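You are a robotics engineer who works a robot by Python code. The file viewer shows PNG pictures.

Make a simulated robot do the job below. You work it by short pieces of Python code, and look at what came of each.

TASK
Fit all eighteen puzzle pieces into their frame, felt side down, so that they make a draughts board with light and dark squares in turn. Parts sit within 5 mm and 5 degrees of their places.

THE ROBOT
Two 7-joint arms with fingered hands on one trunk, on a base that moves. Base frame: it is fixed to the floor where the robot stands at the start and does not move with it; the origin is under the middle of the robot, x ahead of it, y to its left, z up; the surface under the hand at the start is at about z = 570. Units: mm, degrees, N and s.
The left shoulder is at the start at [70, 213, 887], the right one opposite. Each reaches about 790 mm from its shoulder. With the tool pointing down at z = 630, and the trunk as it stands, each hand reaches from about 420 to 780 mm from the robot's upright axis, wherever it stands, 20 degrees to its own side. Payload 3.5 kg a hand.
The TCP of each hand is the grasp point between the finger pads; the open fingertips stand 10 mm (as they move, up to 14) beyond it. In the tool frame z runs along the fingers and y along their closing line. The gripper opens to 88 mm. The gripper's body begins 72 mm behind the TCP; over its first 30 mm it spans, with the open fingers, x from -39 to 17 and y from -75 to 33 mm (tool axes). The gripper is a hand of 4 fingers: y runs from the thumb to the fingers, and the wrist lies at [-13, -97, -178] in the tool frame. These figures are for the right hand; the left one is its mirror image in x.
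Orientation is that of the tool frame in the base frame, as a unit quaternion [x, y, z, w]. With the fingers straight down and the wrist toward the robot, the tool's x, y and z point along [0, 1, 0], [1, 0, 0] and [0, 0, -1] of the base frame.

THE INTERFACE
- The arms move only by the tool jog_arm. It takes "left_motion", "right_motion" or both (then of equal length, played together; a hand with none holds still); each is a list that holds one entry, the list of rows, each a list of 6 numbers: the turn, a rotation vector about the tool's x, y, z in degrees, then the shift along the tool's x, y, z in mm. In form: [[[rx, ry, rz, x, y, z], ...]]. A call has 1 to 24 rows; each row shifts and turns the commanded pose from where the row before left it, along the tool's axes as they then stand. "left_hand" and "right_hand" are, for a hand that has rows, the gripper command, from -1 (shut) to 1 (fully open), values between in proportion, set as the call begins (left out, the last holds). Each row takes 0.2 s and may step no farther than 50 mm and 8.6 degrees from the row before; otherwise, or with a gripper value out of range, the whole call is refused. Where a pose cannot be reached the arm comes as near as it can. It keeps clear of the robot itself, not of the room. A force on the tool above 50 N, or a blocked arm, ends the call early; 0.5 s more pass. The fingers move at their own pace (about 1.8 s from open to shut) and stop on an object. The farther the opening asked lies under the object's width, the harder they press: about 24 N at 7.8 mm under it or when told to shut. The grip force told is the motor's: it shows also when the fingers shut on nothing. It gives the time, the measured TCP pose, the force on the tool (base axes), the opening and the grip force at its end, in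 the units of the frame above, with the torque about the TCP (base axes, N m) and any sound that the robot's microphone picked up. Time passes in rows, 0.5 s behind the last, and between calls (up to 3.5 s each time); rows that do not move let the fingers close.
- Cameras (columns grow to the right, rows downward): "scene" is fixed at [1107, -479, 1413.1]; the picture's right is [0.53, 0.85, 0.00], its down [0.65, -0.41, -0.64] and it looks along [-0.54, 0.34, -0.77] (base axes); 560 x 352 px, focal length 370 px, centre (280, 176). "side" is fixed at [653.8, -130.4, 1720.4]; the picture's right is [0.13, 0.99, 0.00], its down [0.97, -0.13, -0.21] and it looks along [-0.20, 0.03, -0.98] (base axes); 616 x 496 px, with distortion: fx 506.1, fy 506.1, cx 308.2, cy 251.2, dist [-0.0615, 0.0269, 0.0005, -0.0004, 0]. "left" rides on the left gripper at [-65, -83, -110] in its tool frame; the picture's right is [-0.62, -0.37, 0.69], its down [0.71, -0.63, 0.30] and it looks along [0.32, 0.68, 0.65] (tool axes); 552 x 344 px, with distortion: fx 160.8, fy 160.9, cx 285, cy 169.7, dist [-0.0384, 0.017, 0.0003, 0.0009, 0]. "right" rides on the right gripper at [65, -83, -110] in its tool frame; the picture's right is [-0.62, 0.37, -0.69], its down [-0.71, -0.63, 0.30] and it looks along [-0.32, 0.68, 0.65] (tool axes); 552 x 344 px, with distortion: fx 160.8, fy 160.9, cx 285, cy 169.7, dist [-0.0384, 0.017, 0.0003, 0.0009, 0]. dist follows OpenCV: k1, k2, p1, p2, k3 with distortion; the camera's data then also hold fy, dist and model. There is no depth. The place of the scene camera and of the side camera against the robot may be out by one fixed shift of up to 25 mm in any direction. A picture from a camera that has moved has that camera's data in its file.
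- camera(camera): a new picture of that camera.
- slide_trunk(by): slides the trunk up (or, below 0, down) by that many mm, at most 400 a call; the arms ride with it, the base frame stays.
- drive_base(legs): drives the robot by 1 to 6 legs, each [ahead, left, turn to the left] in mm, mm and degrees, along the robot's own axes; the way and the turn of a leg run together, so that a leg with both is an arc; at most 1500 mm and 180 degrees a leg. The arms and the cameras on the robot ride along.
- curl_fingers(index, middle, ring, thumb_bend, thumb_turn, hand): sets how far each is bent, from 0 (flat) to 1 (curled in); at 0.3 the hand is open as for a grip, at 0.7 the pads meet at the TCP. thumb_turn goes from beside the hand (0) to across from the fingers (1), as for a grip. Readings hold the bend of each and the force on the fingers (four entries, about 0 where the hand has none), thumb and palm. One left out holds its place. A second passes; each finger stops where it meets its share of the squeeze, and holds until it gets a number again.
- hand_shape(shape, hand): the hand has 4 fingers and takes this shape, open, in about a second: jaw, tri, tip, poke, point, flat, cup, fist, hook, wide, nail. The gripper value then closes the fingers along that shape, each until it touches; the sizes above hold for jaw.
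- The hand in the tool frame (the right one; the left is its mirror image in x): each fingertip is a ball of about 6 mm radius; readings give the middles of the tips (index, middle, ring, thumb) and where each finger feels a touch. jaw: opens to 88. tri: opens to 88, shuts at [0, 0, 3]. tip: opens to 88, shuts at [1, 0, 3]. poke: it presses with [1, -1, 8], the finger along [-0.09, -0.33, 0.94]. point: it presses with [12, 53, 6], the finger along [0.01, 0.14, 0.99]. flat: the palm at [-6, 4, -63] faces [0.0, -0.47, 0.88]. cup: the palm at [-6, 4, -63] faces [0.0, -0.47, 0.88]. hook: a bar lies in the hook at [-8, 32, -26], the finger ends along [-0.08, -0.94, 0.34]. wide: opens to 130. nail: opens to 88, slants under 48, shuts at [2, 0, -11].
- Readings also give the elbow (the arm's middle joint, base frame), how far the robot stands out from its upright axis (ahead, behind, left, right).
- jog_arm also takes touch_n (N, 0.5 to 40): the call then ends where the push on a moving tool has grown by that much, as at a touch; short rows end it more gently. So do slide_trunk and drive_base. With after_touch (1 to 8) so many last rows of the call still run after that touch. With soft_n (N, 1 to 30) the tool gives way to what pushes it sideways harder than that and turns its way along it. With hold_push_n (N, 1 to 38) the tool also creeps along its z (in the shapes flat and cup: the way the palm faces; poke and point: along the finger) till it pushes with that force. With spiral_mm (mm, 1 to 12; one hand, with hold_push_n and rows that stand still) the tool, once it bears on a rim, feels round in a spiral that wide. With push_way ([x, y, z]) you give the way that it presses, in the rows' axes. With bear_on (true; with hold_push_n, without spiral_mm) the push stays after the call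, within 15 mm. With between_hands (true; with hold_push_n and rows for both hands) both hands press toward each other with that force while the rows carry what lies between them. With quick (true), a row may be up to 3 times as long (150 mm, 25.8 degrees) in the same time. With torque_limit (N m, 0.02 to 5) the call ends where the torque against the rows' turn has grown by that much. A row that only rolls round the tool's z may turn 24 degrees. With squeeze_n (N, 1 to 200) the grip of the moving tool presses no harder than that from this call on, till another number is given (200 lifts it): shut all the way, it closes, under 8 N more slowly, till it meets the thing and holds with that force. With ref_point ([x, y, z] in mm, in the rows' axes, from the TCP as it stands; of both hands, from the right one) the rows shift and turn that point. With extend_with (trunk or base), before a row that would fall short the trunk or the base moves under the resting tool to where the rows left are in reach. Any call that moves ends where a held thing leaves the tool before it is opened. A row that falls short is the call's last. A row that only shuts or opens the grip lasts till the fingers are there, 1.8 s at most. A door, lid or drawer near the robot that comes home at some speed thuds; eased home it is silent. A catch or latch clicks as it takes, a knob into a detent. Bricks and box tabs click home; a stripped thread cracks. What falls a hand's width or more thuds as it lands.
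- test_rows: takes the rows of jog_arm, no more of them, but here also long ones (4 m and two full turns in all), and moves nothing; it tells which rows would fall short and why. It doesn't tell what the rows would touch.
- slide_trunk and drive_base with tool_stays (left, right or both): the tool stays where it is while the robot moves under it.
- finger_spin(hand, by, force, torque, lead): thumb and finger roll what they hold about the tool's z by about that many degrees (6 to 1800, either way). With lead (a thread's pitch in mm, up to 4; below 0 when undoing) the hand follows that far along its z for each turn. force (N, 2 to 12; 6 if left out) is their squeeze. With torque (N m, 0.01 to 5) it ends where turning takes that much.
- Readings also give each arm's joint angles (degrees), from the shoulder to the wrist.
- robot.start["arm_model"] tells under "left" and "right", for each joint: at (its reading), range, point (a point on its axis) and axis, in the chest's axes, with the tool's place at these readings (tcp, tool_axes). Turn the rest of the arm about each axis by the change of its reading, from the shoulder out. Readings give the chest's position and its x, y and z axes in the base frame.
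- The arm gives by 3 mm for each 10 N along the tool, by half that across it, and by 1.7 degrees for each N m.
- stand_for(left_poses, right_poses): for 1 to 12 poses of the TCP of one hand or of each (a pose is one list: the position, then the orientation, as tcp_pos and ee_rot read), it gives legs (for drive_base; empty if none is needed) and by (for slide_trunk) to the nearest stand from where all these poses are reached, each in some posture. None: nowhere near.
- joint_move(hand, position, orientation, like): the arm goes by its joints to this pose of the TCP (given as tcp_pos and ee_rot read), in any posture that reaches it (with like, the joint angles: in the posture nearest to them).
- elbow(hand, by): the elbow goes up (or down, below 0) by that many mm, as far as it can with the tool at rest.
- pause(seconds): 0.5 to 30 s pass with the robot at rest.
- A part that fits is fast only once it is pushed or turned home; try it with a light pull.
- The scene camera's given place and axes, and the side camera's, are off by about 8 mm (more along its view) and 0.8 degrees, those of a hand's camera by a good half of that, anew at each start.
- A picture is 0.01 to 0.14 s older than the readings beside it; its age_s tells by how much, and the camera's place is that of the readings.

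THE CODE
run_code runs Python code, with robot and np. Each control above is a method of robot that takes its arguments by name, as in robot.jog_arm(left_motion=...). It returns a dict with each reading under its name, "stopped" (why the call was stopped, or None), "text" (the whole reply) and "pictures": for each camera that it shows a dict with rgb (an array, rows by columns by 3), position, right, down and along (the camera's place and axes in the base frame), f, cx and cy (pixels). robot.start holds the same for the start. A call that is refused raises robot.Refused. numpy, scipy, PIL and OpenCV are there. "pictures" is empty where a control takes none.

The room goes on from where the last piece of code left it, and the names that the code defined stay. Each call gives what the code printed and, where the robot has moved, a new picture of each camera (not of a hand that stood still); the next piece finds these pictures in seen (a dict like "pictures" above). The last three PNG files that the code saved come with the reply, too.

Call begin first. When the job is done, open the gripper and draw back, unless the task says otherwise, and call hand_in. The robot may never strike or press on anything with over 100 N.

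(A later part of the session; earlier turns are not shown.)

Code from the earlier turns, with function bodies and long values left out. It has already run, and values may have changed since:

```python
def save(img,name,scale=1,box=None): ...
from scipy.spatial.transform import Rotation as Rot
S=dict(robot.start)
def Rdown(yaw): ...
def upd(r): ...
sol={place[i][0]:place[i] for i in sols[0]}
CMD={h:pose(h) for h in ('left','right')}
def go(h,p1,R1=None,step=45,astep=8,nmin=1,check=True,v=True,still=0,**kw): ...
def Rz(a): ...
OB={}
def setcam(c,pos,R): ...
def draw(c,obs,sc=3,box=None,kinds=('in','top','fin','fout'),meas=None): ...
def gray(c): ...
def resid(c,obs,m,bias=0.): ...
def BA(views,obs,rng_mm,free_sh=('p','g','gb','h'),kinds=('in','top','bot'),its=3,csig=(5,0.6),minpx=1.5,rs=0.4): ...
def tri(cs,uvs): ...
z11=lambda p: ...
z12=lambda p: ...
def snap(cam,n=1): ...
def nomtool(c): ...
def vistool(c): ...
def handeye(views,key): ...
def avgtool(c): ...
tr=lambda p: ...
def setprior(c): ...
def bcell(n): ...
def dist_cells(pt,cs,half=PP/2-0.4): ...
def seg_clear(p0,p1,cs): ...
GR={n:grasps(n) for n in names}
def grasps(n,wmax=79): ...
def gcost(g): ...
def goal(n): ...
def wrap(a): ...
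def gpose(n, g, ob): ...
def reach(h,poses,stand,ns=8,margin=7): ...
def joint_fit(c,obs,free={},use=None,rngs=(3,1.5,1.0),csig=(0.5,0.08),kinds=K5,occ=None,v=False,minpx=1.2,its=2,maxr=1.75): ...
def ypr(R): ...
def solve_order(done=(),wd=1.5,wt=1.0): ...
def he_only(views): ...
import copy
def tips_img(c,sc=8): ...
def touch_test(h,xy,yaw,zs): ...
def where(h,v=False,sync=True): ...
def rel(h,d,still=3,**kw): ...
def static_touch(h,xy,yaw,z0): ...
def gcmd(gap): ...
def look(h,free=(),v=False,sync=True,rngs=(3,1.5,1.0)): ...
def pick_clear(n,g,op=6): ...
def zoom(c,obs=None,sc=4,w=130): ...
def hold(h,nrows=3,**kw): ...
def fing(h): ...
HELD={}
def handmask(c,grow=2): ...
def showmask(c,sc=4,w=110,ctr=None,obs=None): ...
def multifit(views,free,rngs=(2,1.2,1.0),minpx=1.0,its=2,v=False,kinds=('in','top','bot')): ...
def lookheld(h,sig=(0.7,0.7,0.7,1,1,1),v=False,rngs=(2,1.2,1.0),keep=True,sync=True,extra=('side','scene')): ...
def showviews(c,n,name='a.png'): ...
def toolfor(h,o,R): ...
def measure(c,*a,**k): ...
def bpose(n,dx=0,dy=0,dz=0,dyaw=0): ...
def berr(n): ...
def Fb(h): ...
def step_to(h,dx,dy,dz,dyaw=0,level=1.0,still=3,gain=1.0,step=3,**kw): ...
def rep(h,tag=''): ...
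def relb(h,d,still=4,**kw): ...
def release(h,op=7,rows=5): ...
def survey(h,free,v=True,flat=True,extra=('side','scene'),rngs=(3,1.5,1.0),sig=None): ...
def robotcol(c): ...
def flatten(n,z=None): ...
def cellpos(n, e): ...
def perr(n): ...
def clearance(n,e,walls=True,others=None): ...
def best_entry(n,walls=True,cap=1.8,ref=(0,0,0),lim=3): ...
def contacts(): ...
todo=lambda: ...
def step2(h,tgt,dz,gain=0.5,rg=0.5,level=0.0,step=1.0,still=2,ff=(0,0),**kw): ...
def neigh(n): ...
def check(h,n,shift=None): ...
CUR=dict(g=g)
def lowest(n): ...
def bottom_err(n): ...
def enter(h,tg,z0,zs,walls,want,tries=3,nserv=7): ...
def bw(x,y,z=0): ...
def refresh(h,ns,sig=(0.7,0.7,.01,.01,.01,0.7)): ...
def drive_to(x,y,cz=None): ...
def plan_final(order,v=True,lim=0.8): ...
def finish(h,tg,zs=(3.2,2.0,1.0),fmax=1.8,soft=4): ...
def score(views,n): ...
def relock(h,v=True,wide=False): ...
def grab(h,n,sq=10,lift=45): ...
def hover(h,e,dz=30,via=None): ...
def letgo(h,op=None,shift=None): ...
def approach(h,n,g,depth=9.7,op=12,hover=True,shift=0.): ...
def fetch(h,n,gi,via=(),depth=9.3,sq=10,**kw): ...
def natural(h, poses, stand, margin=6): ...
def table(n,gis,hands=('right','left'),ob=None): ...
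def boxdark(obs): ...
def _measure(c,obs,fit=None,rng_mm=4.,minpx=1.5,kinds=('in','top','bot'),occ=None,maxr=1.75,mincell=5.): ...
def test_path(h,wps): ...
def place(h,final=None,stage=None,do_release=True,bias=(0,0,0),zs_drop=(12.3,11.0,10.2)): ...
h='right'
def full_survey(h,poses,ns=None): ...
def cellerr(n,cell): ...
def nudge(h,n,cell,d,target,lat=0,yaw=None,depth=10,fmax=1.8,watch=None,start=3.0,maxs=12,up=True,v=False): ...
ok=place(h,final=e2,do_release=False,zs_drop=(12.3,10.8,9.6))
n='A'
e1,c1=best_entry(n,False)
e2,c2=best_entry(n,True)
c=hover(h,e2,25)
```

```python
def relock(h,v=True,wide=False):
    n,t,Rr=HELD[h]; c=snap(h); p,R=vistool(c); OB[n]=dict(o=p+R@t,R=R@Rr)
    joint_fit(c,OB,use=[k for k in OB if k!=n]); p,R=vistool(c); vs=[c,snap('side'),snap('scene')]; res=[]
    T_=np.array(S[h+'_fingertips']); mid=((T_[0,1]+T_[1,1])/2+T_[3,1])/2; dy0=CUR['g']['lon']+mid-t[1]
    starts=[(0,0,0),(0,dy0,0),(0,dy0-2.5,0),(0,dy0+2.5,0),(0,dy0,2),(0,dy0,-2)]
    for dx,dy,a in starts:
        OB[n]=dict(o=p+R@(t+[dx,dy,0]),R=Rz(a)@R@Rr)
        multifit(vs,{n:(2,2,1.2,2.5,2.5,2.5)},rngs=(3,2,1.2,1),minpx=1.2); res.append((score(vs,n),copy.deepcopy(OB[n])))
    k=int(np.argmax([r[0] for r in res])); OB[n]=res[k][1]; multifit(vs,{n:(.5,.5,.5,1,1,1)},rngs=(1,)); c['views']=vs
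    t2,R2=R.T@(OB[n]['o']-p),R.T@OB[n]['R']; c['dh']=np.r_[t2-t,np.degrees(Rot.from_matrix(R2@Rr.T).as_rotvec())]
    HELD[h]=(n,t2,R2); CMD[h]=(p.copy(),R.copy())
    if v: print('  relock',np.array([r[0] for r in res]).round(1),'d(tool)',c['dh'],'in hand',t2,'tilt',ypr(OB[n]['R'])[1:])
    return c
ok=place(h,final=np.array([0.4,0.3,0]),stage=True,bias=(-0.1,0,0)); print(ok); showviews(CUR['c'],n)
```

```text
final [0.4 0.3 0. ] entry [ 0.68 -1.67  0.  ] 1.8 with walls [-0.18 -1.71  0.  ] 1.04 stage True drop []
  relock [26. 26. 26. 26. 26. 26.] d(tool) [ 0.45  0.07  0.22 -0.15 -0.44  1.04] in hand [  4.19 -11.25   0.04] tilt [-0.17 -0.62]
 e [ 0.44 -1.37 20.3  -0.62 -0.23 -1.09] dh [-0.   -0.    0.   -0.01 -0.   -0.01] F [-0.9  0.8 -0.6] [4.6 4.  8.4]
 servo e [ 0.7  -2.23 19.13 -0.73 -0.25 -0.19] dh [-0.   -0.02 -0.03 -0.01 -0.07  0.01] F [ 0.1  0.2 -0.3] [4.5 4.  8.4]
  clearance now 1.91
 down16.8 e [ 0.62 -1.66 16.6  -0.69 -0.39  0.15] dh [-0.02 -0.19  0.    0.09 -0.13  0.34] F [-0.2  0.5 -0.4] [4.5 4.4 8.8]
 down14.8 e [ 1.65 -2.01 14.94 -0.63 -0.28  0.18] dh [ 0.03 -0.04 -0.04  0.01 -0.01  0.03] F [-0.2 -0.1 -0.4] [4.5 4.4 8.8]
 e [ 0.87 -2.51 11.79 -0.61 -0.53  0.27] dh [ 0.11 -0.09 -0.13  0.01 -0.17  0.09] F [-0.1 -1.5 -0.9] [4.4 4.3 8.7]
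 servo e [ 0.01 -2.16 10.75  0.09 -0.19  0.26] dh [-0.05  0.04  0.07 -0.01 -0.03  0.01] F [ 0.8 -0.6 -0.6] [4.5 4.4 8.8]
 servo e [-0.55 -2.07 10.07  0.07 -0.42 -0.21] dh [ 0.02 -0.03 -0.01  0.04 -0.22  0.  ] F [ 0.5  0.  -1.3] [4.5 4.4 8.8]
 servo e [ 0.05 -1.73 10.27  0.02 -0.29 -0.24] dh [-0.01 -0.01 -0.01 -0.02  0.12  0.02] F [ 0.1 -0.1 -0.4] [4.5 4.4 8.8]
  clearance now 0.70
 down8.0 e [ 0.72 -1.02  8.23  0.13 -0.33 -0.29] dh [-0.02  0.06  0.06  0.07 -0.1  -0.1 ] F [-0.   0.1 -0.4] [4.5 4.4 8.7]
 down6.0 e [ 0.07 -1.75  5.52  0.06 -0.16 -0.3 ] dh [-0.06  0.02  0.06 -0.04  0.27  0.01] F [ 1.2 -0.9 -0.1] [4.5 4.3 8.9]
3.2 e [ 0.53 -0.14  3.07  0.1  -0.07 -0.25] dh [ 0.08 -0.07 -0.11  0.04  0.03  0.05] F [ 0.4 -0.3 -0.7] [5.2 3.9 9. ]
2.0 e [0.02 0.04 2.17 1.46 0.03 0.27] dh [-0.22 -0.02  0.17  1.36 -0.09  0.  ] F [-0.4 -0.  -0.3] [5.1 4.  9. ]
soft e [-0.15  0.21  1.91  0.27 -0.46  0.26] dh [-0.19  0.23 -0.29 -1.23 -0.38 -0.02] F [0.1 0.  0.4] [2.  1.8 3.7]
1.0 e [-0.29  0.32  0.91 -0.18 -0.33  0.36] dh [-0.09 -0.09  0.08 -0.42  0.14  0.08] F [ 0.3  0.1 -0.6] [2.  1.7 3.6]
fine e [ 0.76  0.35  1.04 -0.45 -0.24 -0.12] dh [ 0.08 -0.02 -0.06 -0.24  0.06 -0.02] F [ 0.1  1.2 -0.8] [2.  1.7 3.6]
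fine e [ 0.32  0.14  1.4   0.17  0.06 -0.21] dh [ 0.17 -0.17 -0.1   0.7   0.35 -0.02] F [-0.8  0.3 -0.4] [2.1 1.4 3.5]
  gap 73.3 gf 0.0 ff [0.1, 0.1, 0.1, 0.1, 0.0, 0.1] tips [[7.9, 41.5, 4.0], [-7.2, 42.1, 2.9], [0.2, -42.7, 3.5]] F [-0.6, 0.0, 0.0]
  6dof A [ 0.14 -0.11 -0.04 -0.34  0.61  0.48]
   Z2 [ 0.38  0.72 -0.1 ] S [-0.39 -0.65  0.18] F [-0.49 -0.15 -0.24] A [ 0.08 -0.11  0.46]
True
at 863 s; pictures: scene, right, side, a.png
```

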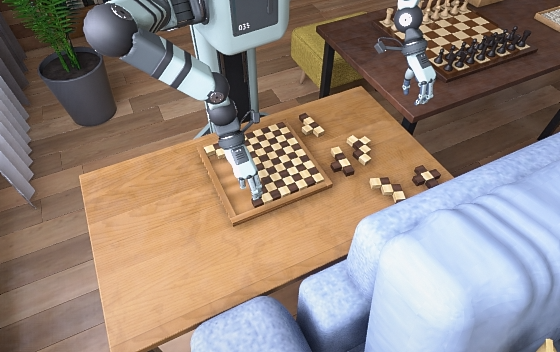

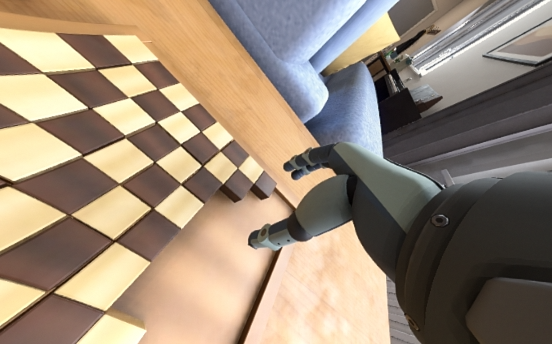

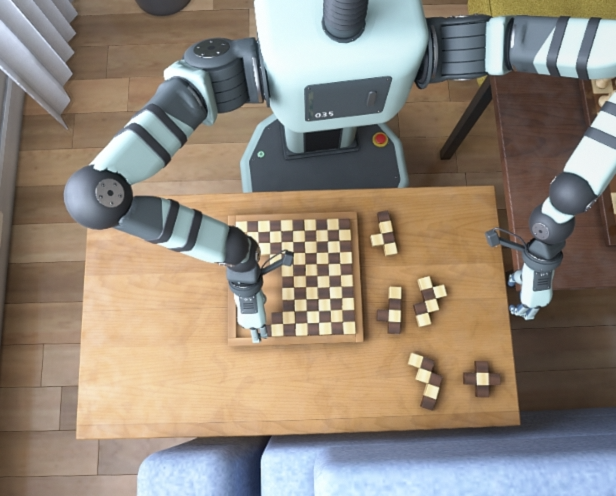

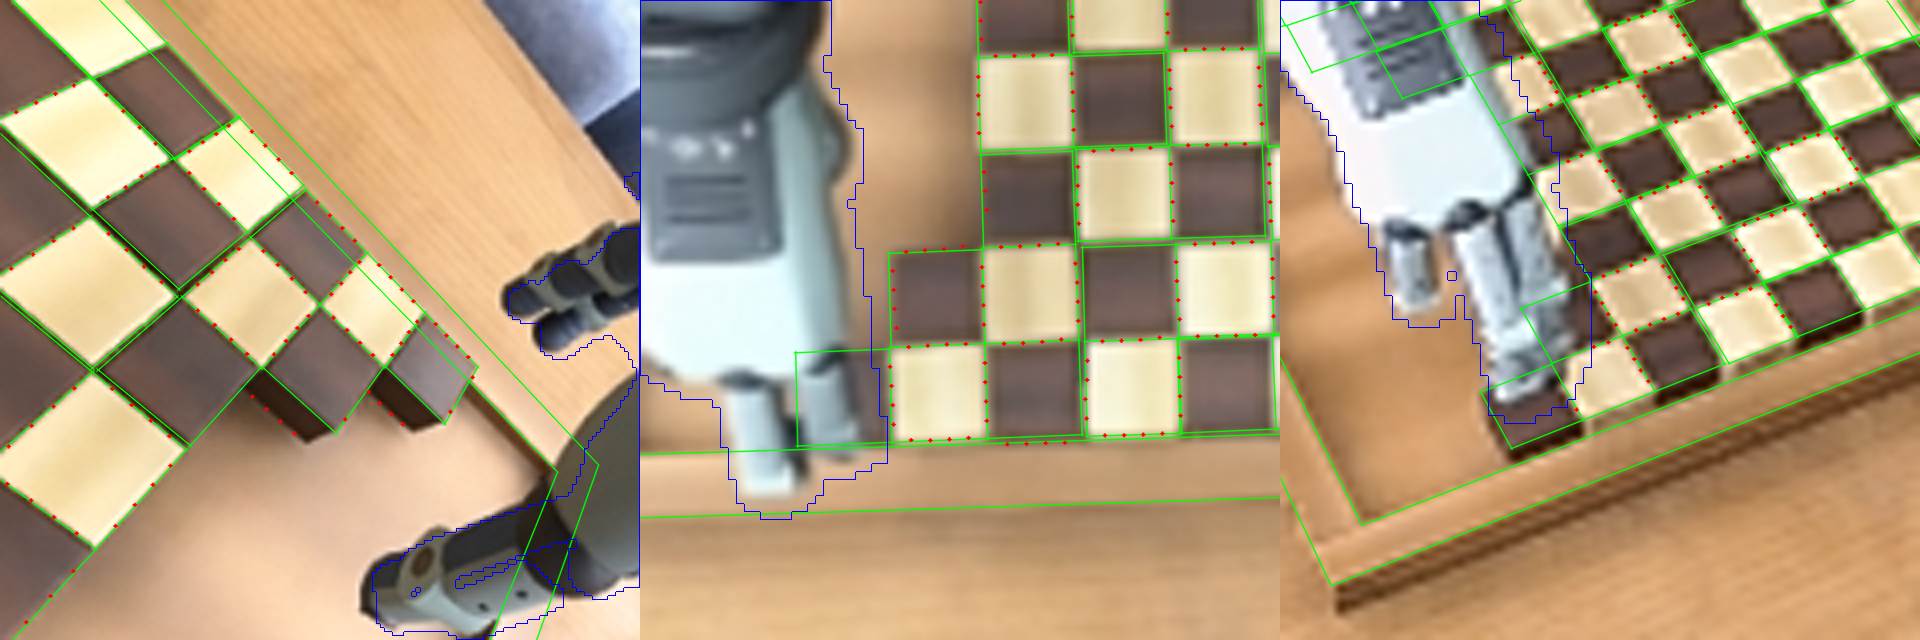

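```python
upd(robot.hand_shape(shape='poke',hand=h)); hold(h,3)
c=nudge(h,'S',(5,4),(0,1),0.6,lat=-10,yaw=0,watch=['S','K','F','W'],up=False)
c=nudge(h,'A',(8,3),(0,1),0.8,lat=-3,yaw=0,watch=['A','Z2','F','S'])
plan_final(todo())
for k in ('Y3','X','Y2','H','M'): table(k,range(min(len(GR[k]),5)),('left',))
table('M',range(4),('right',))
```

```text
S (5, 4) from -0.71 -0.76/0.0 -0.76/0.0 -0.83/0.0 -0.77/0.1 -0.15/0.1 0.37/0.3 
  after S [-0.59  0.5   0.34] K [-0.45  0.23 -0.55] F [-0.48  0.07 -0.18] W [-0.17  0.46 -0.29]
A (8, 3) from -0.30 -0.28/0.0 -0.32/0.1 -0.32/0.1 -0.02/0.1 0.08/0.1 0.68/0.2 
  after A [-0.13  0.85 -0.04] Z2 [ 0.39  0.75 -0.07] F [-0.45  0.11 -0.  ] S [-0.55  0.53  0.21]
Y3 (-0.0,-0.0) t 1.6 1.0 | X (-0.4,-0.0) t 1.6 1.6 | Y2 (-0.4,-0.0) t 1.1 0.9 | H (-0.0,-0.0) t 1.0 1.3 | M (-0.0,-0.0) t 0.7 1.0
Y3  left  g0  w51 lat   4 lon   8 pick   79 [....#. ..#### ..####] place  -96 [..#### ###### ######] W
Y3  left  g1  w25 lat -11 lon  -5 pick   79 [..#.## ..#### ..####] place  -96 [..#### #.#### ######] M
Y3  left  g2  w51 lat -10 lon  -8 pick -101 [...... #####. ######] place   84 [...... ...... ......] M,W
Y3  left  g3  w51 lat -12 lon  -8 pick -101 [...... #####. ######] place   84 [...... ...... ......] W
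Y3  left  g4  w25 lat  19 lon   5 pick -101 [#.#... ###### ######] place   84 [...... ...... ......] M,X
X   left  g0  w77 lat   0 lon   0 pick   -9 [...... #..... #####.] place   -6 [..#### ..#### ....##] H,M,Y2
X   left  g1  w77 lat   0 lon   0 pick   81 [...... ...... ......] place   84 [...... ...... ......] M
X   left  g2  w77 lat   0 lon   0 pick  171 [...... ...... ......] place  174 [...... ...... ....##] M,Y2,Y3
X   left  g3  w77 lat   0 lon   0 pick  -99 [...... ...... ......] place  -96 [..#### ..#### ######] M
X   left  g4  w77 lat   2 lon   0 pick   -9 [...... #..... #####.] place   -6 [..#### ..#### ....##] M,Y2
Y2  left  g0  w51 lat   4 lon   8 pick   92 [..#### ..#### ..####] place  -96 [....## ..#### ..####] H
Y2  left  g1  w25 lat -11 lon  -5 pick   92 [..#### #.#### #.##.#] place  -96 [....#. ..#### ..####] H
Y2  left  g2  w51 lat -10 lon  -8 pick  -88 [###### ###### ######] place   84 [...... ...... ......] H
Y2  left  g3  w25 lat  19 lon   5 pick  -88 [###### ###### ######] place   84 [...... ...... ......] H
Y2  left  g4  w25 lat  31 lon  -5 pick   92 [..#### #.#### #.####] place  -96 [..#.## ..#### ..####] X
H   left  g0  w51 lat -13 lon  -9 pick  -84 [#..... #####. ######] place  -96 [....#. ..#### ..####] A,Y2
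H   left  g1  w51 lat -13 lon -17 pick   96 [..#.#. ###### ######] place   84 [.....# ...... ......] A,S,Y2
H   left  g2  w77 lat   4 lon -13 pick -174 [...... #..... ######] place  174 [...... ...... ....#.] A,M,X
H   left  g3  w51 lat -11 lon -17 pick   96 [..#.#. ###### ######] place   84 [.....# ...... ......] A,Y2
H   left  g4  w51 lat  16 lon  17 pick  -84 [###... ###### ######] place  -96 [..#.## ..#### ######] A,X,Y2
M   left  g0  w51 lat  -0 lon  -4 pick   63 [...... ...... ..####] place   84 [...... ...... ......] S,X
M   left  g1  w51 lat  -9 lon -17 pick  153 [...... ...... ......] place  174 [...... ....## ....##] W,X,Y3
M   left  g2  w51 lat  -7 lon -17 pick  153 [...... ...... ......] place  174 [...... ....## ....##] W,X
M   left  g3  w25 lat  17 lon -17 pick   63 [...... ...... ..#.#.] place   84 [...... ...... ......] S,X
M   left  g4  w77 lat -17 lon -22 pick  -27 [...... ...... #####.] place   -6 [#.#### ###### .#####] A,H,S
M   right g0  w51 lat  -0 lon  -4 pick   63 [...... ...... ......] place   84 [###### ###### ######] S,X
M   right g1  w51 lat  -9 lon -17 pick  153 [...... ...... ......] place  174 [###... ###.#. ######] W,X,Y3
M   right g2  w51 lat  -7 lon -17 pick  153 [...... ...... ......] place  174 [###... ###.#. ######] W,X
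M   right g3  w25 lat  17 lon -17 pick   63 [...... ...... ......] place   84 [###### ###### ######] S,X
at 886 s; pictures: scene, right, side
```

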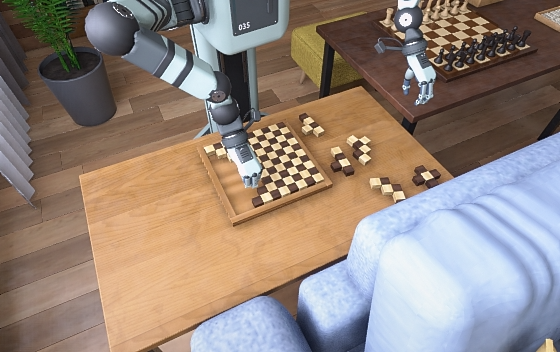

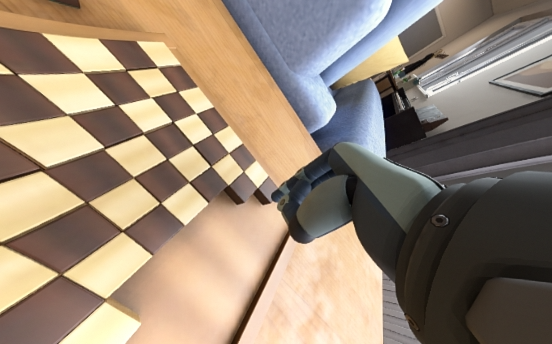

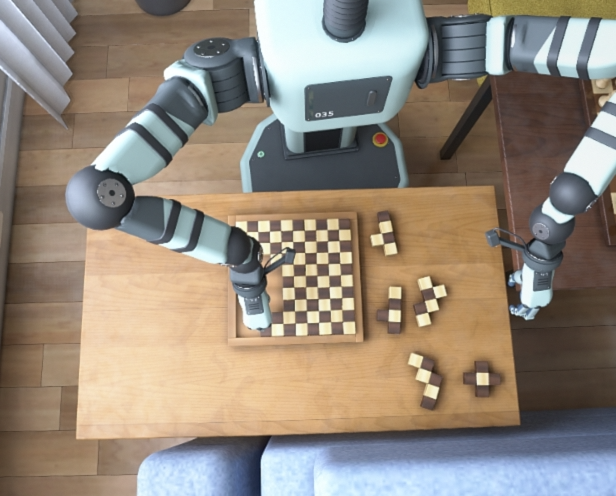

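```python
go('right',[500,-420,730],Rdown(0),v=False); upd(robot.hand_shape(shape='tri',hand='right'))
drive_to(100,-140,935)
sol['X']=('X',3)+tuple(sol['X'][2:])
h='left'; n='Y3'; c=fetch(h,n,1,via=[([580,110,690],45)]); showviews(c,n)
e1,c1=best_entry(n,False); e2,c2=best_entry(n,True); print(e1,c1,e2,c2)
pt,Rt_=toolfor(h,*bpose(n,0,0,0,0)); print(pt,S['left_elbow'])
print(test_path(h,[([540,-30,670],Rdown(0)),([470,-150,670],Rdown(-60)),(pt+[0,0,45],Rt_),(pt,Rt_)]))
```

```text
base [100.6, -143.9, -0.2] None
chest [103.0, -142.2, 935.5] None
clear (np.float64(10.4), 'H')
above err [-0.5   0.15  0.05] -0.51 gap 35.0
at err [0.02 0.11 0.08] [-0.04  0.23 -0.06] [0.1, 0.0, 0.1, 0.0, 0.0, 0.0]
  gap 18.9 gf 10.2 ff [5.1, 4.6, 0.0, 0.0, 9.8, 0.0] tips [[-6.6, 15.0, 3.8], [6.8, 16.1, 2.9], [0.1, -16.7, 3.0]] F [0.8, -1.1, -0.6]
  relock [34.7 34.7 34.7 34.7 34.7 34.7] d(tool) [ 0.22 -0.95  0.23 -0.27  1.72  0.97] in hand [-10.39  -6.26   1.48] tilt [1.64 0.59]
  gap 18.9 gf 9.9 ff [5.2, 4.8, 0.1, 0.0, 9.9, 0.0] tips [[-6.6, 15.0, 3.8], [6.8, 16.1, 2.9], [0.1, -16.7, 3.0]] F [-0.5, 0.5, -0.4]
[115.9, 2.0, 33.8, 103.0, 69.2, -8.9, 76.8]
[ 0.77 -0.68 -0.  ] 1.8000418557444355 [0.81 0.08 0.  ] 1.0413589437951927
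[ 412.47 -254.18  600.53] [445.8, 66.3, 1041.4]
('every row is in reach', 15)
at 912 s; pictures: scene, right, left, side, a.png
```

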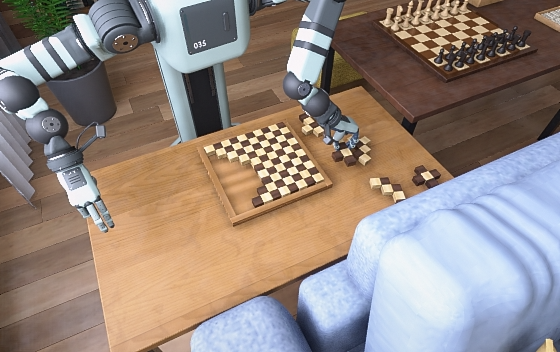

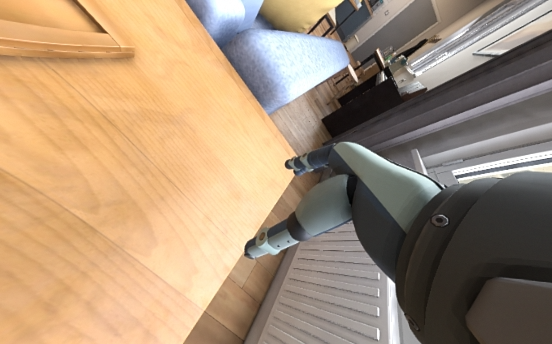

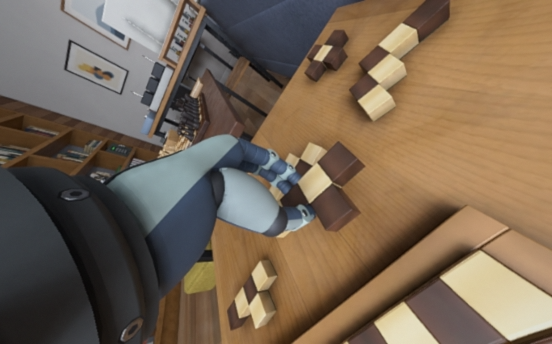

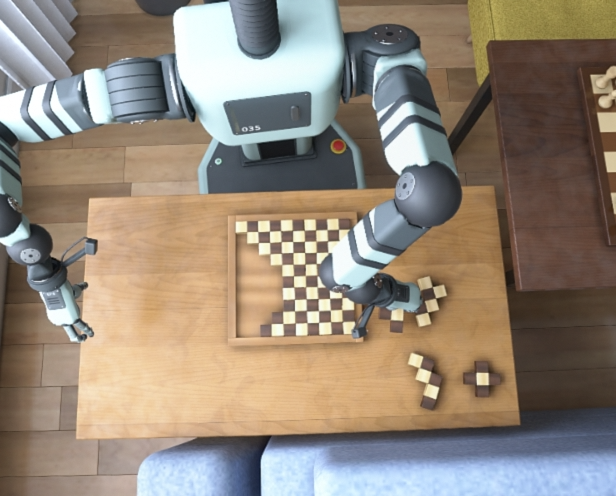

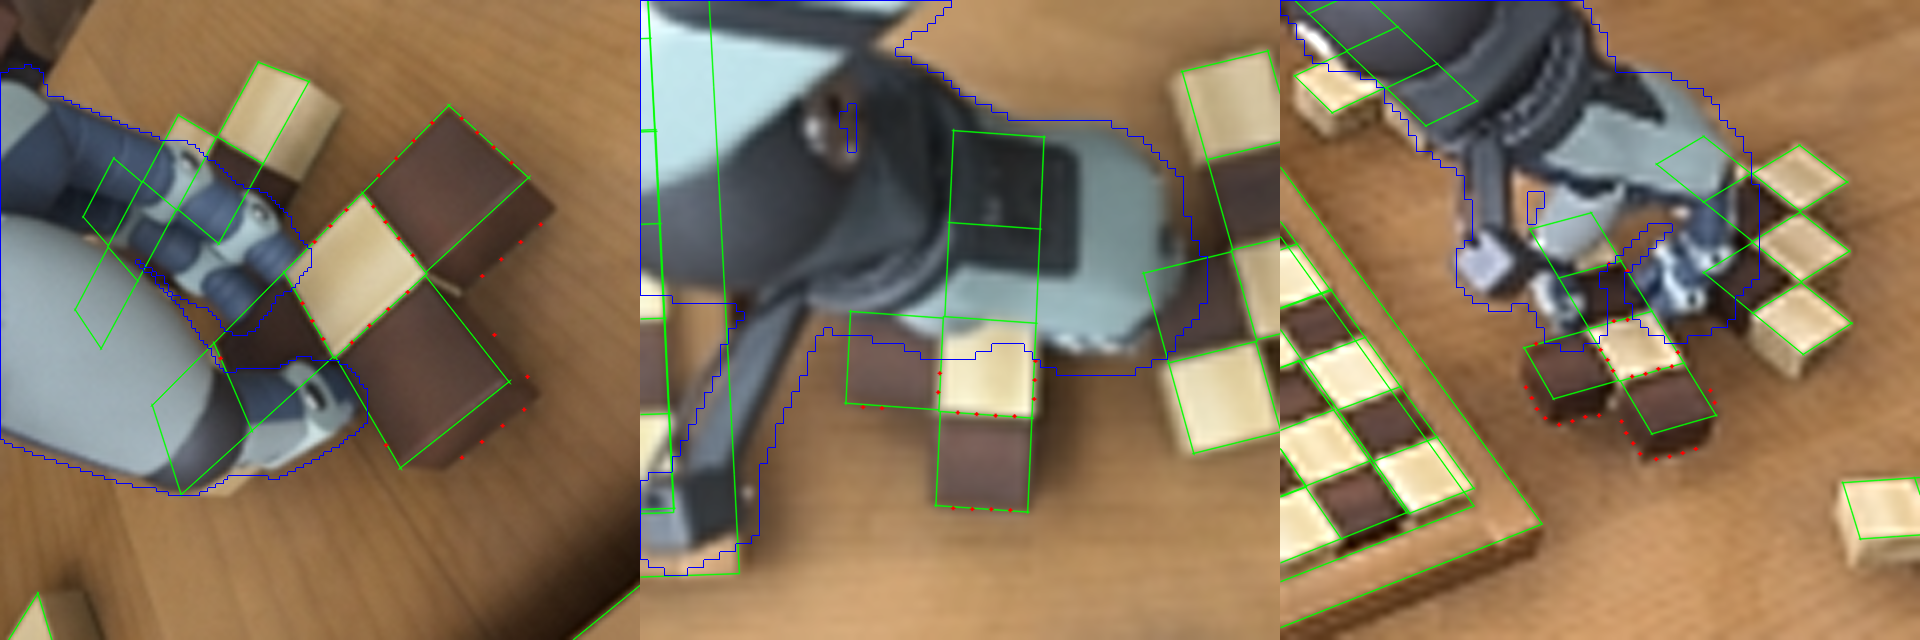

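```python
c=hover(h,e1,25,via=[([540,-30,670],0),([470,-150,670],-60)])
ok=place(h,final=np.array([-0.4,-0.3,0]),stage=True,bias=(0,0.25,0)); print(ok); showviews(CUR['c'],n)
```

```text
relock [15.6 15.6 15.5 15.6 15.6 15.5] d(tool) [ 0.36  0.5  -0.41  2.27 -0.17  0.07] in hand [-10.03  -5.76   1.07] tilt [-0.28  2.31]
[114.4, -1.1, 48.5, 114.4, 7.5, 2.0, -73.3]
hover e [ 0.93 -0.4  25.92  0.04  0.54 -0.02] dh [-0.11  0.32 -0.1  -0.29  0.44  0.13] F [ 0.1  0.6 -0.2] [5.5 3.9 9.2]
final [-0.4 -0.3  0. ] entry [ 0.77 -0.68 -0.  ] 1.8 with walls [0.81 0.33 0.  ] 1.04 stage True drop []
  relock [15.1 15.1 15.1 15.1 15.1 14.9] d(tool) [ 0.03  0.    0.14  0.32 -0.5  -0.03] in hand [-10.14  -6.07   1.31] tilt [0.63 0.39]
 e [ 0.12 -0.32 19.96  0.27  0.71 -0.05] dh [-0.01  0.04 -0.01 -0.06  0.05 -0.  ] F [-0.4 -0.  -1. ] [5.6 3.8 9.2]
 servo e [ 0.83 -0.93 19.3   0.2   0.73 -0.11] dh [ 0.01 -0.03  0.02  0.02 -0.03 -0.02] F [-0.2  1.3  0.8] [5.6 3.9 9.2]
  clearance now 1.71
 down16.8 e [ 0.64 -0.8  17.22  0.19  0.74 -0.09] dh [ 0.02  0.08  0.13 -0.02  0.03 -0.03] F [-0.4 -0.4 -0.7] [5.6 3.8 9.1]
 down14.8 e [ 0.17 -1.2  15.16  0.13  0.89 -0.15] dh [-0.1   0.03 -0.06  0.05  0.2  -0.11] F [ 0.1  1.2 -0.2] [5.5 3.8 9.2]
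 e [ 0.31 -1.03 11.41  0.19  0.81 -0.22] dh [ 0.15 -0.03  0.09  0.04 -0.1  -0.05] F [ 1.3 -0.5  0.3] [5.6 3.9 9.2]
 servo e [ 0.65 -0.38 10.46  0.11 -0.22 -0.38] dh [ 0.02  0.    0.02  0.24 -0.25 -0.08] F [-0.8 -0.3 -0.4] [5.6 3.8 9.2]
 servo e [ 1.72 -0.17 10.89  0.31 -0.03  0.23] dh [-0.07  0.1   0.1   0.11  0.18  0.06] F [-0.4 -0.1  0.4] [5.7 3.8 9.2]
 servo e [ 0.97  0.22 10.05  0.5  -0.19 -0.23] dh [ 0.23 -0.01 -0.08  0.16 -0.23 -0.44] F [ 0.  -0.4 -0.2] [5.5 4.1 9.5]
  clearance now 0.76
 down8.0 e [1.37 0.42 8.91 0.35 0.22 0.48] dh [-0.52  0.06  0.3  -0.06  0.4   0.69] F [ 0.  -0.1 -0.5] [5.8 3.7 9.4]
 down6.0 e [ 1.07  0.25  5.64  0.36  0.43 -0.11] dh [ 0.05  0.12 -0.02  0.09  0.2  -0.57] F [-0.5 -0.2 -1. ] [5.4 4.1 9.6]
3.2 e [-0.22  0.01  3.08  0.55  0.58 -0.34] dh [ 0.02  0.02 -0.01  0.14  0.14 -0.2 ] F [-0.4  0.8 -0.7] [5.4 4.1 9.9]
2.0 e [ 0.52 -0.16  2.37  0.7   0.81 -0.28] dh [ 0.07  0.01 -0.    0.16  0.21  0.03] F [-0.3  2.3 -0.6] [ 5.2  3.7 10.4]
soft e [ 0.61 -0.37  2.41  0.82  0.7  -0.31] dh [ 0.11  0.13 -0.03  0.14 -0.13 -0.02] F [-0.7  1.2 -0.7] [3.  1.9 5.4]
1.0 e [-0.51 -0.57  0.46  1.18  0.75  0.05] dh [-0.06 -0.49  0.07  0.31 -0.01 -0.2 ] F [-0.1  1.1  0.9] [2.8 1.9 4.9]
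  gap 33.9 gf 0.0 ff [0.0, 0.0, 0.0, 0.0, 0.0, 0.0] tips [[-8.3, 23.3, 4.0], [7.0, 23.1, 3.7], [0.4, -23.8, 2.2]] F [-0.3, 0.0, 0.6]
  6dof Y3 [-0.35 -0.77  0.25  1.92 -0.03 -0.15]
   W [-0.11  0.39 -0.11] Y3 [-0.35 -0.75  0.01]
True
at 956 s; pictures: scene, left, side, a.png
```

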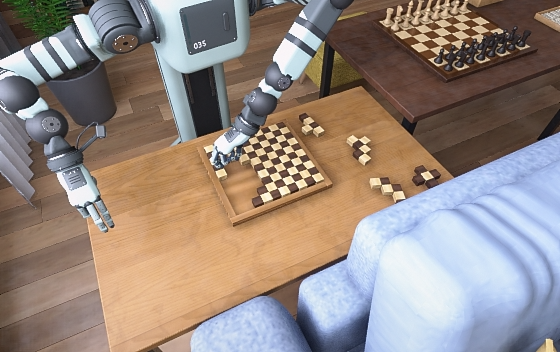

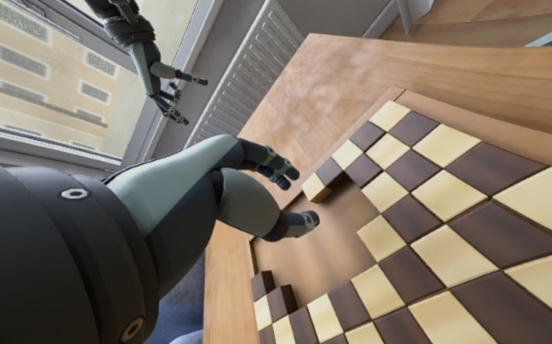

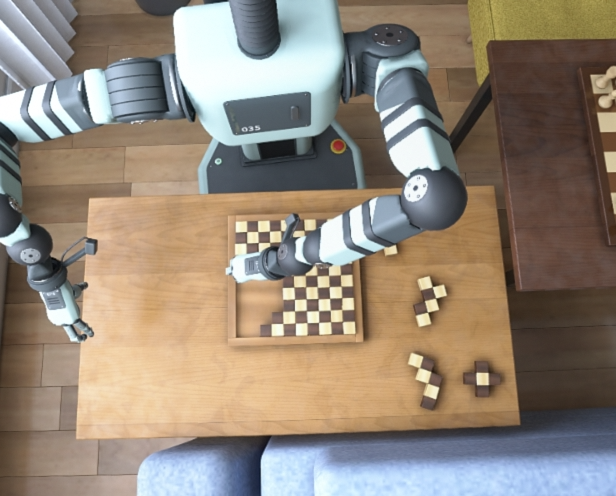

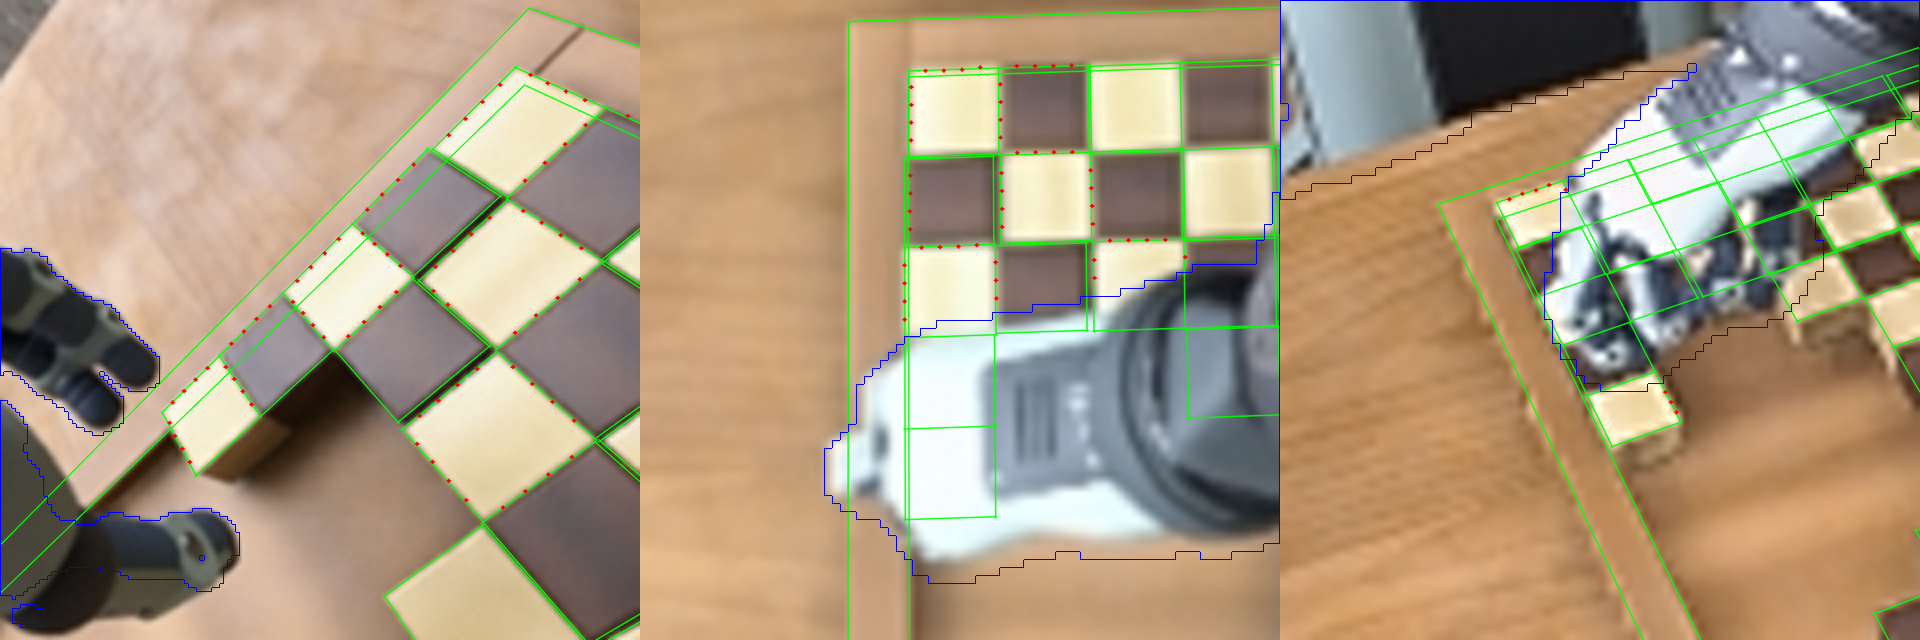

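```python
n='X'; print(gpose(n,GR[n][3],OB[n]),gpose(n,GR[n][3],goal(n)))
c=fetch(h,n,3,via=[([500,-80,690],-50),([640,150,690],-15)]); showviews(c,n)
plan_final(todo()); e1,c1=best_entry(n,False); e2,c2=best_entry(n,True); print(e1,c1,e2,c2)
c=hover(h,e2,25,via=[([560,-40,670],-50)]); showviews(c,n,'b.png')
```

```text
(array([743.58, 236.66, 587.26]), np.float64(-9.40337756997053)) (array([ 471.91, -233.03,  599.37]), np.float64(-95.6436349738853))
clear (np.float64(84.0), 'M')
above err [ 1.08 -0.04 -1.32] -0.24 gap 87.5
at err [ 0.75 -0.33  0.12] [ 0.2  -0.01 -0.07] [0.0, 0.0, 0.1, 0.0, 0.0, 0.0]
  gap 77.1 gf 9.6 ff [2.4, 6.1, 0.0, 0.0, 8.3, 0.0] tips [[-7.5, 42.2, 4.6], [7.0, 39.5, 2.4], [0.2, -44.5, 2.8]] F [0.1, -0.1, 0.3]
  relock [40. 40. 40. 40. 40. 40.] d(tool) [-0.13 -0.7   0.72 -0.52  0.79 -0.2 ] in hand [ 0.08 -1.5   2.04] tilt [-0.61  0.77]
  gap 77.0 gf 9.9 ff [2.1, 5.8, 0.0, 0.0, 7.8, 0.1] tips [[-7.1, 41.6, 5.0], [7.0, 39.5, 2.4], [0.2, -44.5, 2.8]] F [-0.7, 0.2, -0.4]
[107.4, 38.6, 25.3, 63.9, 8.7, -14.3, -52.3]
X (-0.4,-0.0) t 1.6 1.6 | Y2 (-0.4,-0.0) t 1.1 0.9 | H (-0.0,-0.0) t 1.0 1.3 | M (-0.0,-0.0) t 0.7 1.0
[0.6  0.19 0.  ] 1.8000010353066895 [ 0.6   0.84 -0.  ] 1.8000324470674578
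  relock [22.3 22.3 22.4 22.3 22.3 22.3] d(tool) [ 0.47 -0.25 -0.11  1.57 -0.15 -0.52] in hand [ 0.55 -1.75  1.94] tilt [-0.    1.71]
[114.6, 1.4, 43.5, 105.1, 3.7, -9.0, -78.4]
hover e [-0.27  0.56 24.92  0.15 -0.06 -0.21] dh [ 0.07 -0.09 -0.05  0.1  -0.19  0.01] F [-0.3  0.6  0.3] [2.  5.7 7.6]
at 986 s; pictures: scene, left, side, a.png, b.png
```

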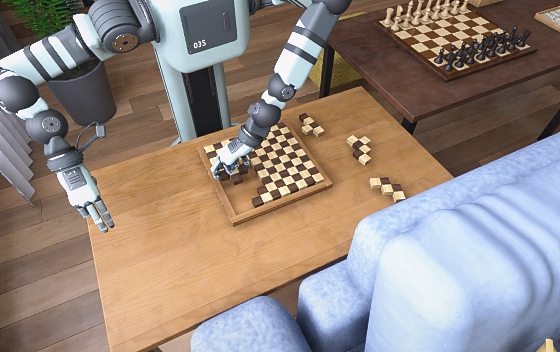

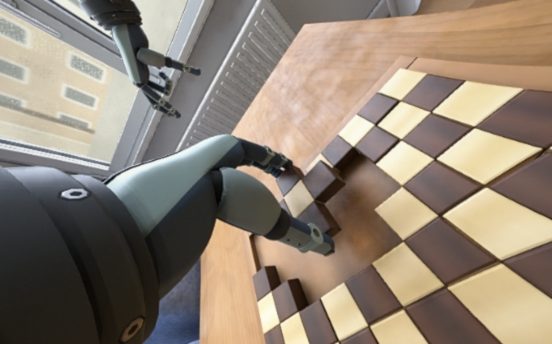

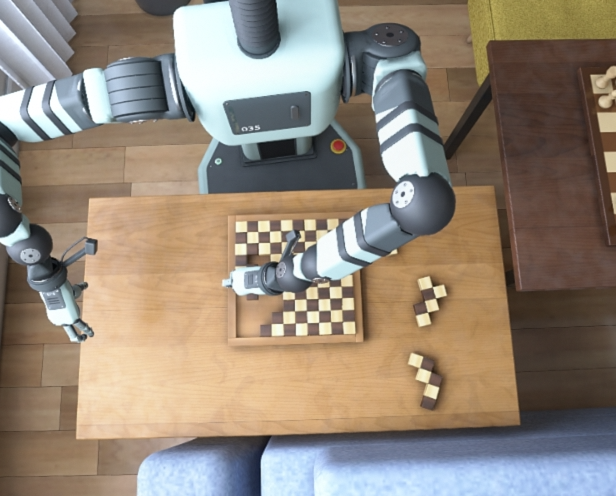

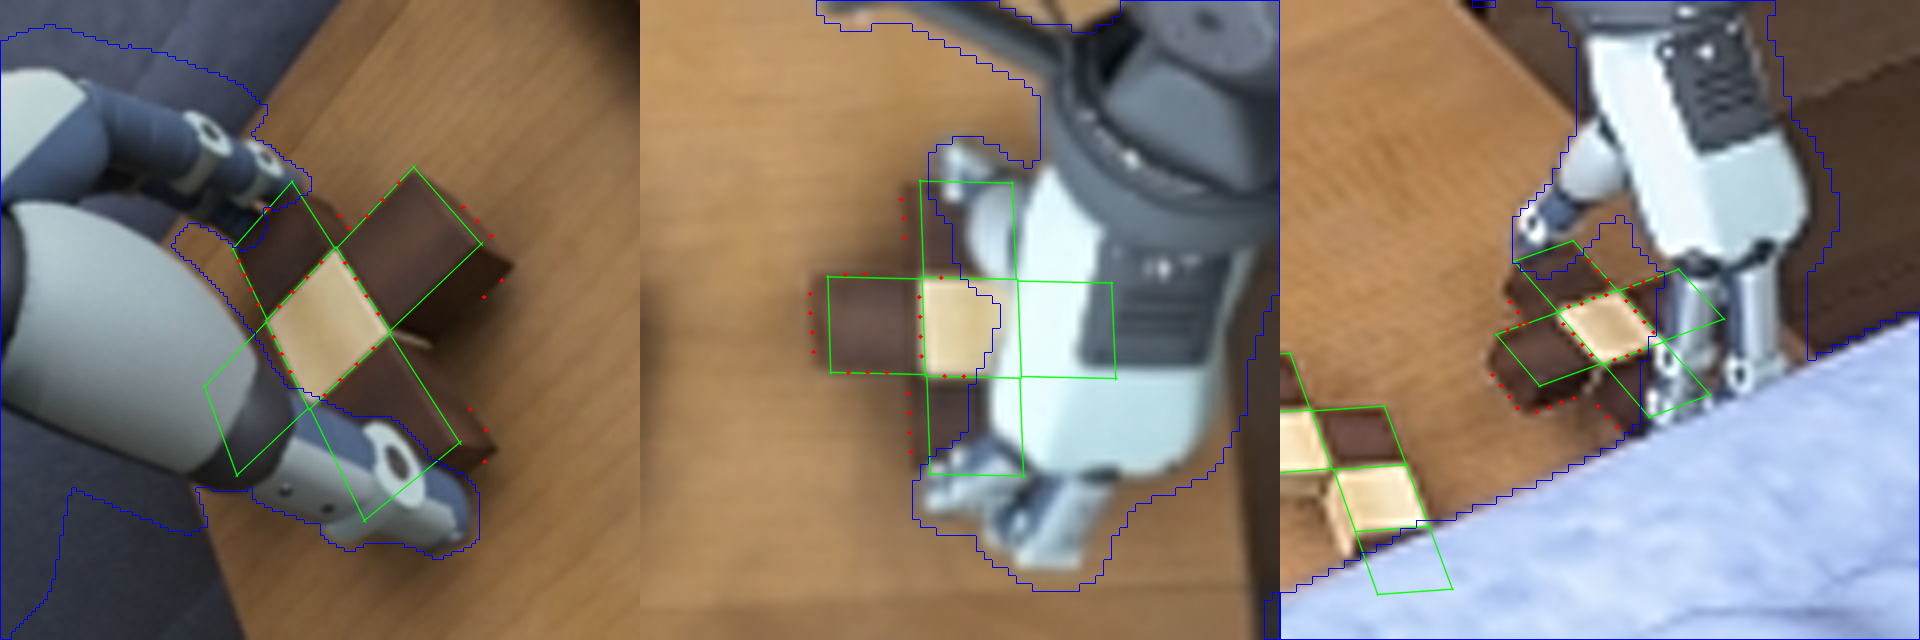

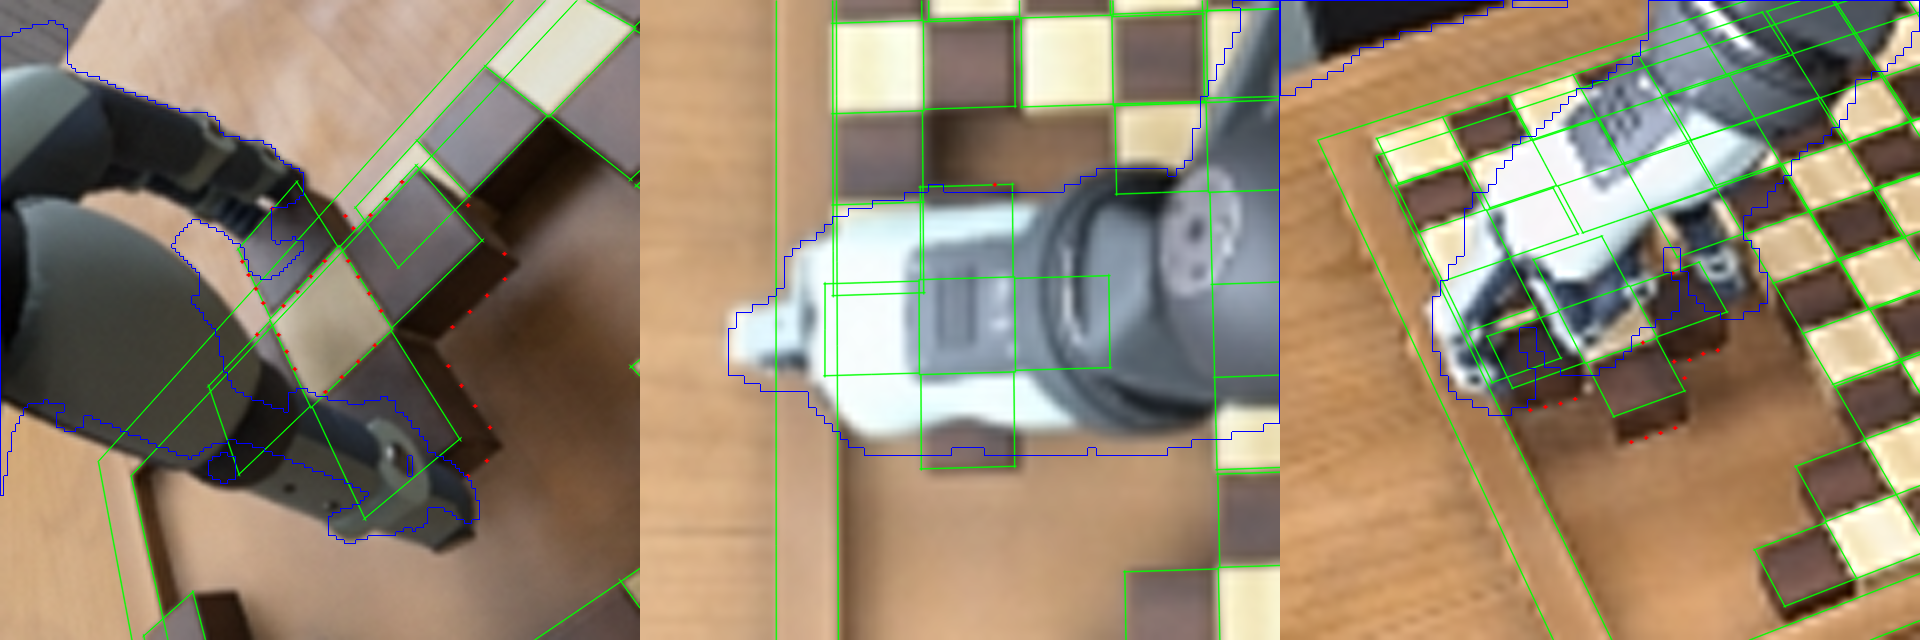

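```python
ok=place(h,final=np.array([-0.1,-0.4,0]),bias=(0.3,0.3,0)); print(ok); showviews(CUR['c'],n)
plan_final(todo())
```

```text
final [-0.1 -0.4  0. ] entry [0.6  0.19 0.  ] 1.8 with walls [0.9  1.14 0.  ] 1.8 stage False drop []
  relock [18.3 17.5 12.  18.3 17.8 18.4] d(tool) [-0.31  0.1   0.19  0.14 -2.05 -0.2 ] in hand [ 0.32 -1.58  2.18] tilt [2.23 0.17]
 e [-0.1   0.65 20.07  0.47  1.87  0.11] dh [ 0.52  0.3   0.41  0.43 -0.42 -0.35] F [ 0.2 -0.4 -0.5] [2.1 5.7 7.6]
 servo e [ 0.15  1.23 19.6   0.4   0.61  0.03] dh [-0.25 -0.06 -0.02  0.14  0.2  -0.03] F [-1.   0.   0.1] [2.1 5.7 7.6]
  clearance now 1.18
 down16.8 e [ 1.42  1.26 16.76  0.57  0.71  0.1 ] dh [-0.04  0.01 -0.05  0.06  0.03  0.03] F [-0.3  0.1 -0.2] [2.1 5.7 7.6]
 down14.8 e [ 1.33  1.52 14.17  0.19  0.2   0.06] dh [ 0.19  0.51 -0.49 -0.34 -0.47 -0.03] F [0.5 0.4 0. ] [2.2 5.4 7.3]
 down e [ 0.39  1.55 11.04  0.15  0.89  0.32] dh [ 0.11 -0.19  0.2  -0.    0.69  0.24] F [-0.8 -0.5  0.4] [1.9 5.6 7.3]
 down e [ 0.33  0.7   5.71  0.4   0.67 -0.22] dh [-0.15 -0.14 -0.15  0.27 -0.25 -0.5 ] F [0.1 0.5 0.3] [2.  5.4 7.3]
3.2 e [-0.16  0.22  3.96  0.17  1.64  0.44] dh [-0.07 -0.04  0.42 -0.17  1.    0.66] F [-0.6 -0.4 -0.6] [2.2 5.3 7.6]
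2.0 e [-0.18  0.02  2.17  0.42  1.27 -0.29] dh [ 0.12  0.1  -0.12  0.14 -0.44 -0.23] F [ 0.8 -0.6 -0.9] [1.9 5.7 7.6]
soft e [-0.56  0.18  1.99  0.46  0.75 -0.56] dh [-0.23  0.16 -0.23 -0.03 -0.54 -0.28] F [ 0.3 -0.7 -0.1] [0.2 2.7 2.5]
1.0 e [-0.13 -0.41  0.78  0.68  0.57 -0.14] dh [ 0.07 -0.1  -0.12  0.24 -0.25 -0.09] F [-0.4 -0.6 -0.3] [0.  2.9 2.8]
  gap 82.0 gf 0.1 ff [0.0, 0.1, 0.1, 0.0, 0.0, 0.0] tips [[-7.1, 49.8, 2.1], [5.8, 50.4, 3.7], [-1.0, -50.8, 1.4]] F [0.1, -0.1, 0.5]
  6dof X [0.31 0.15 0.22 2.15 0.65 0.51]
   Y3 [-0.4  -0.75  0.12] X [0.3  0.29 1.08]
True
Y2 (-0.0,-0.0) t 0.4 1.2 | H (-0.0,-0.0) t 0.8 0.8 | M (-0.0,-0.0) t 0.7 0.8
at 1019 s; pictures: scene, left, side, a.png
```

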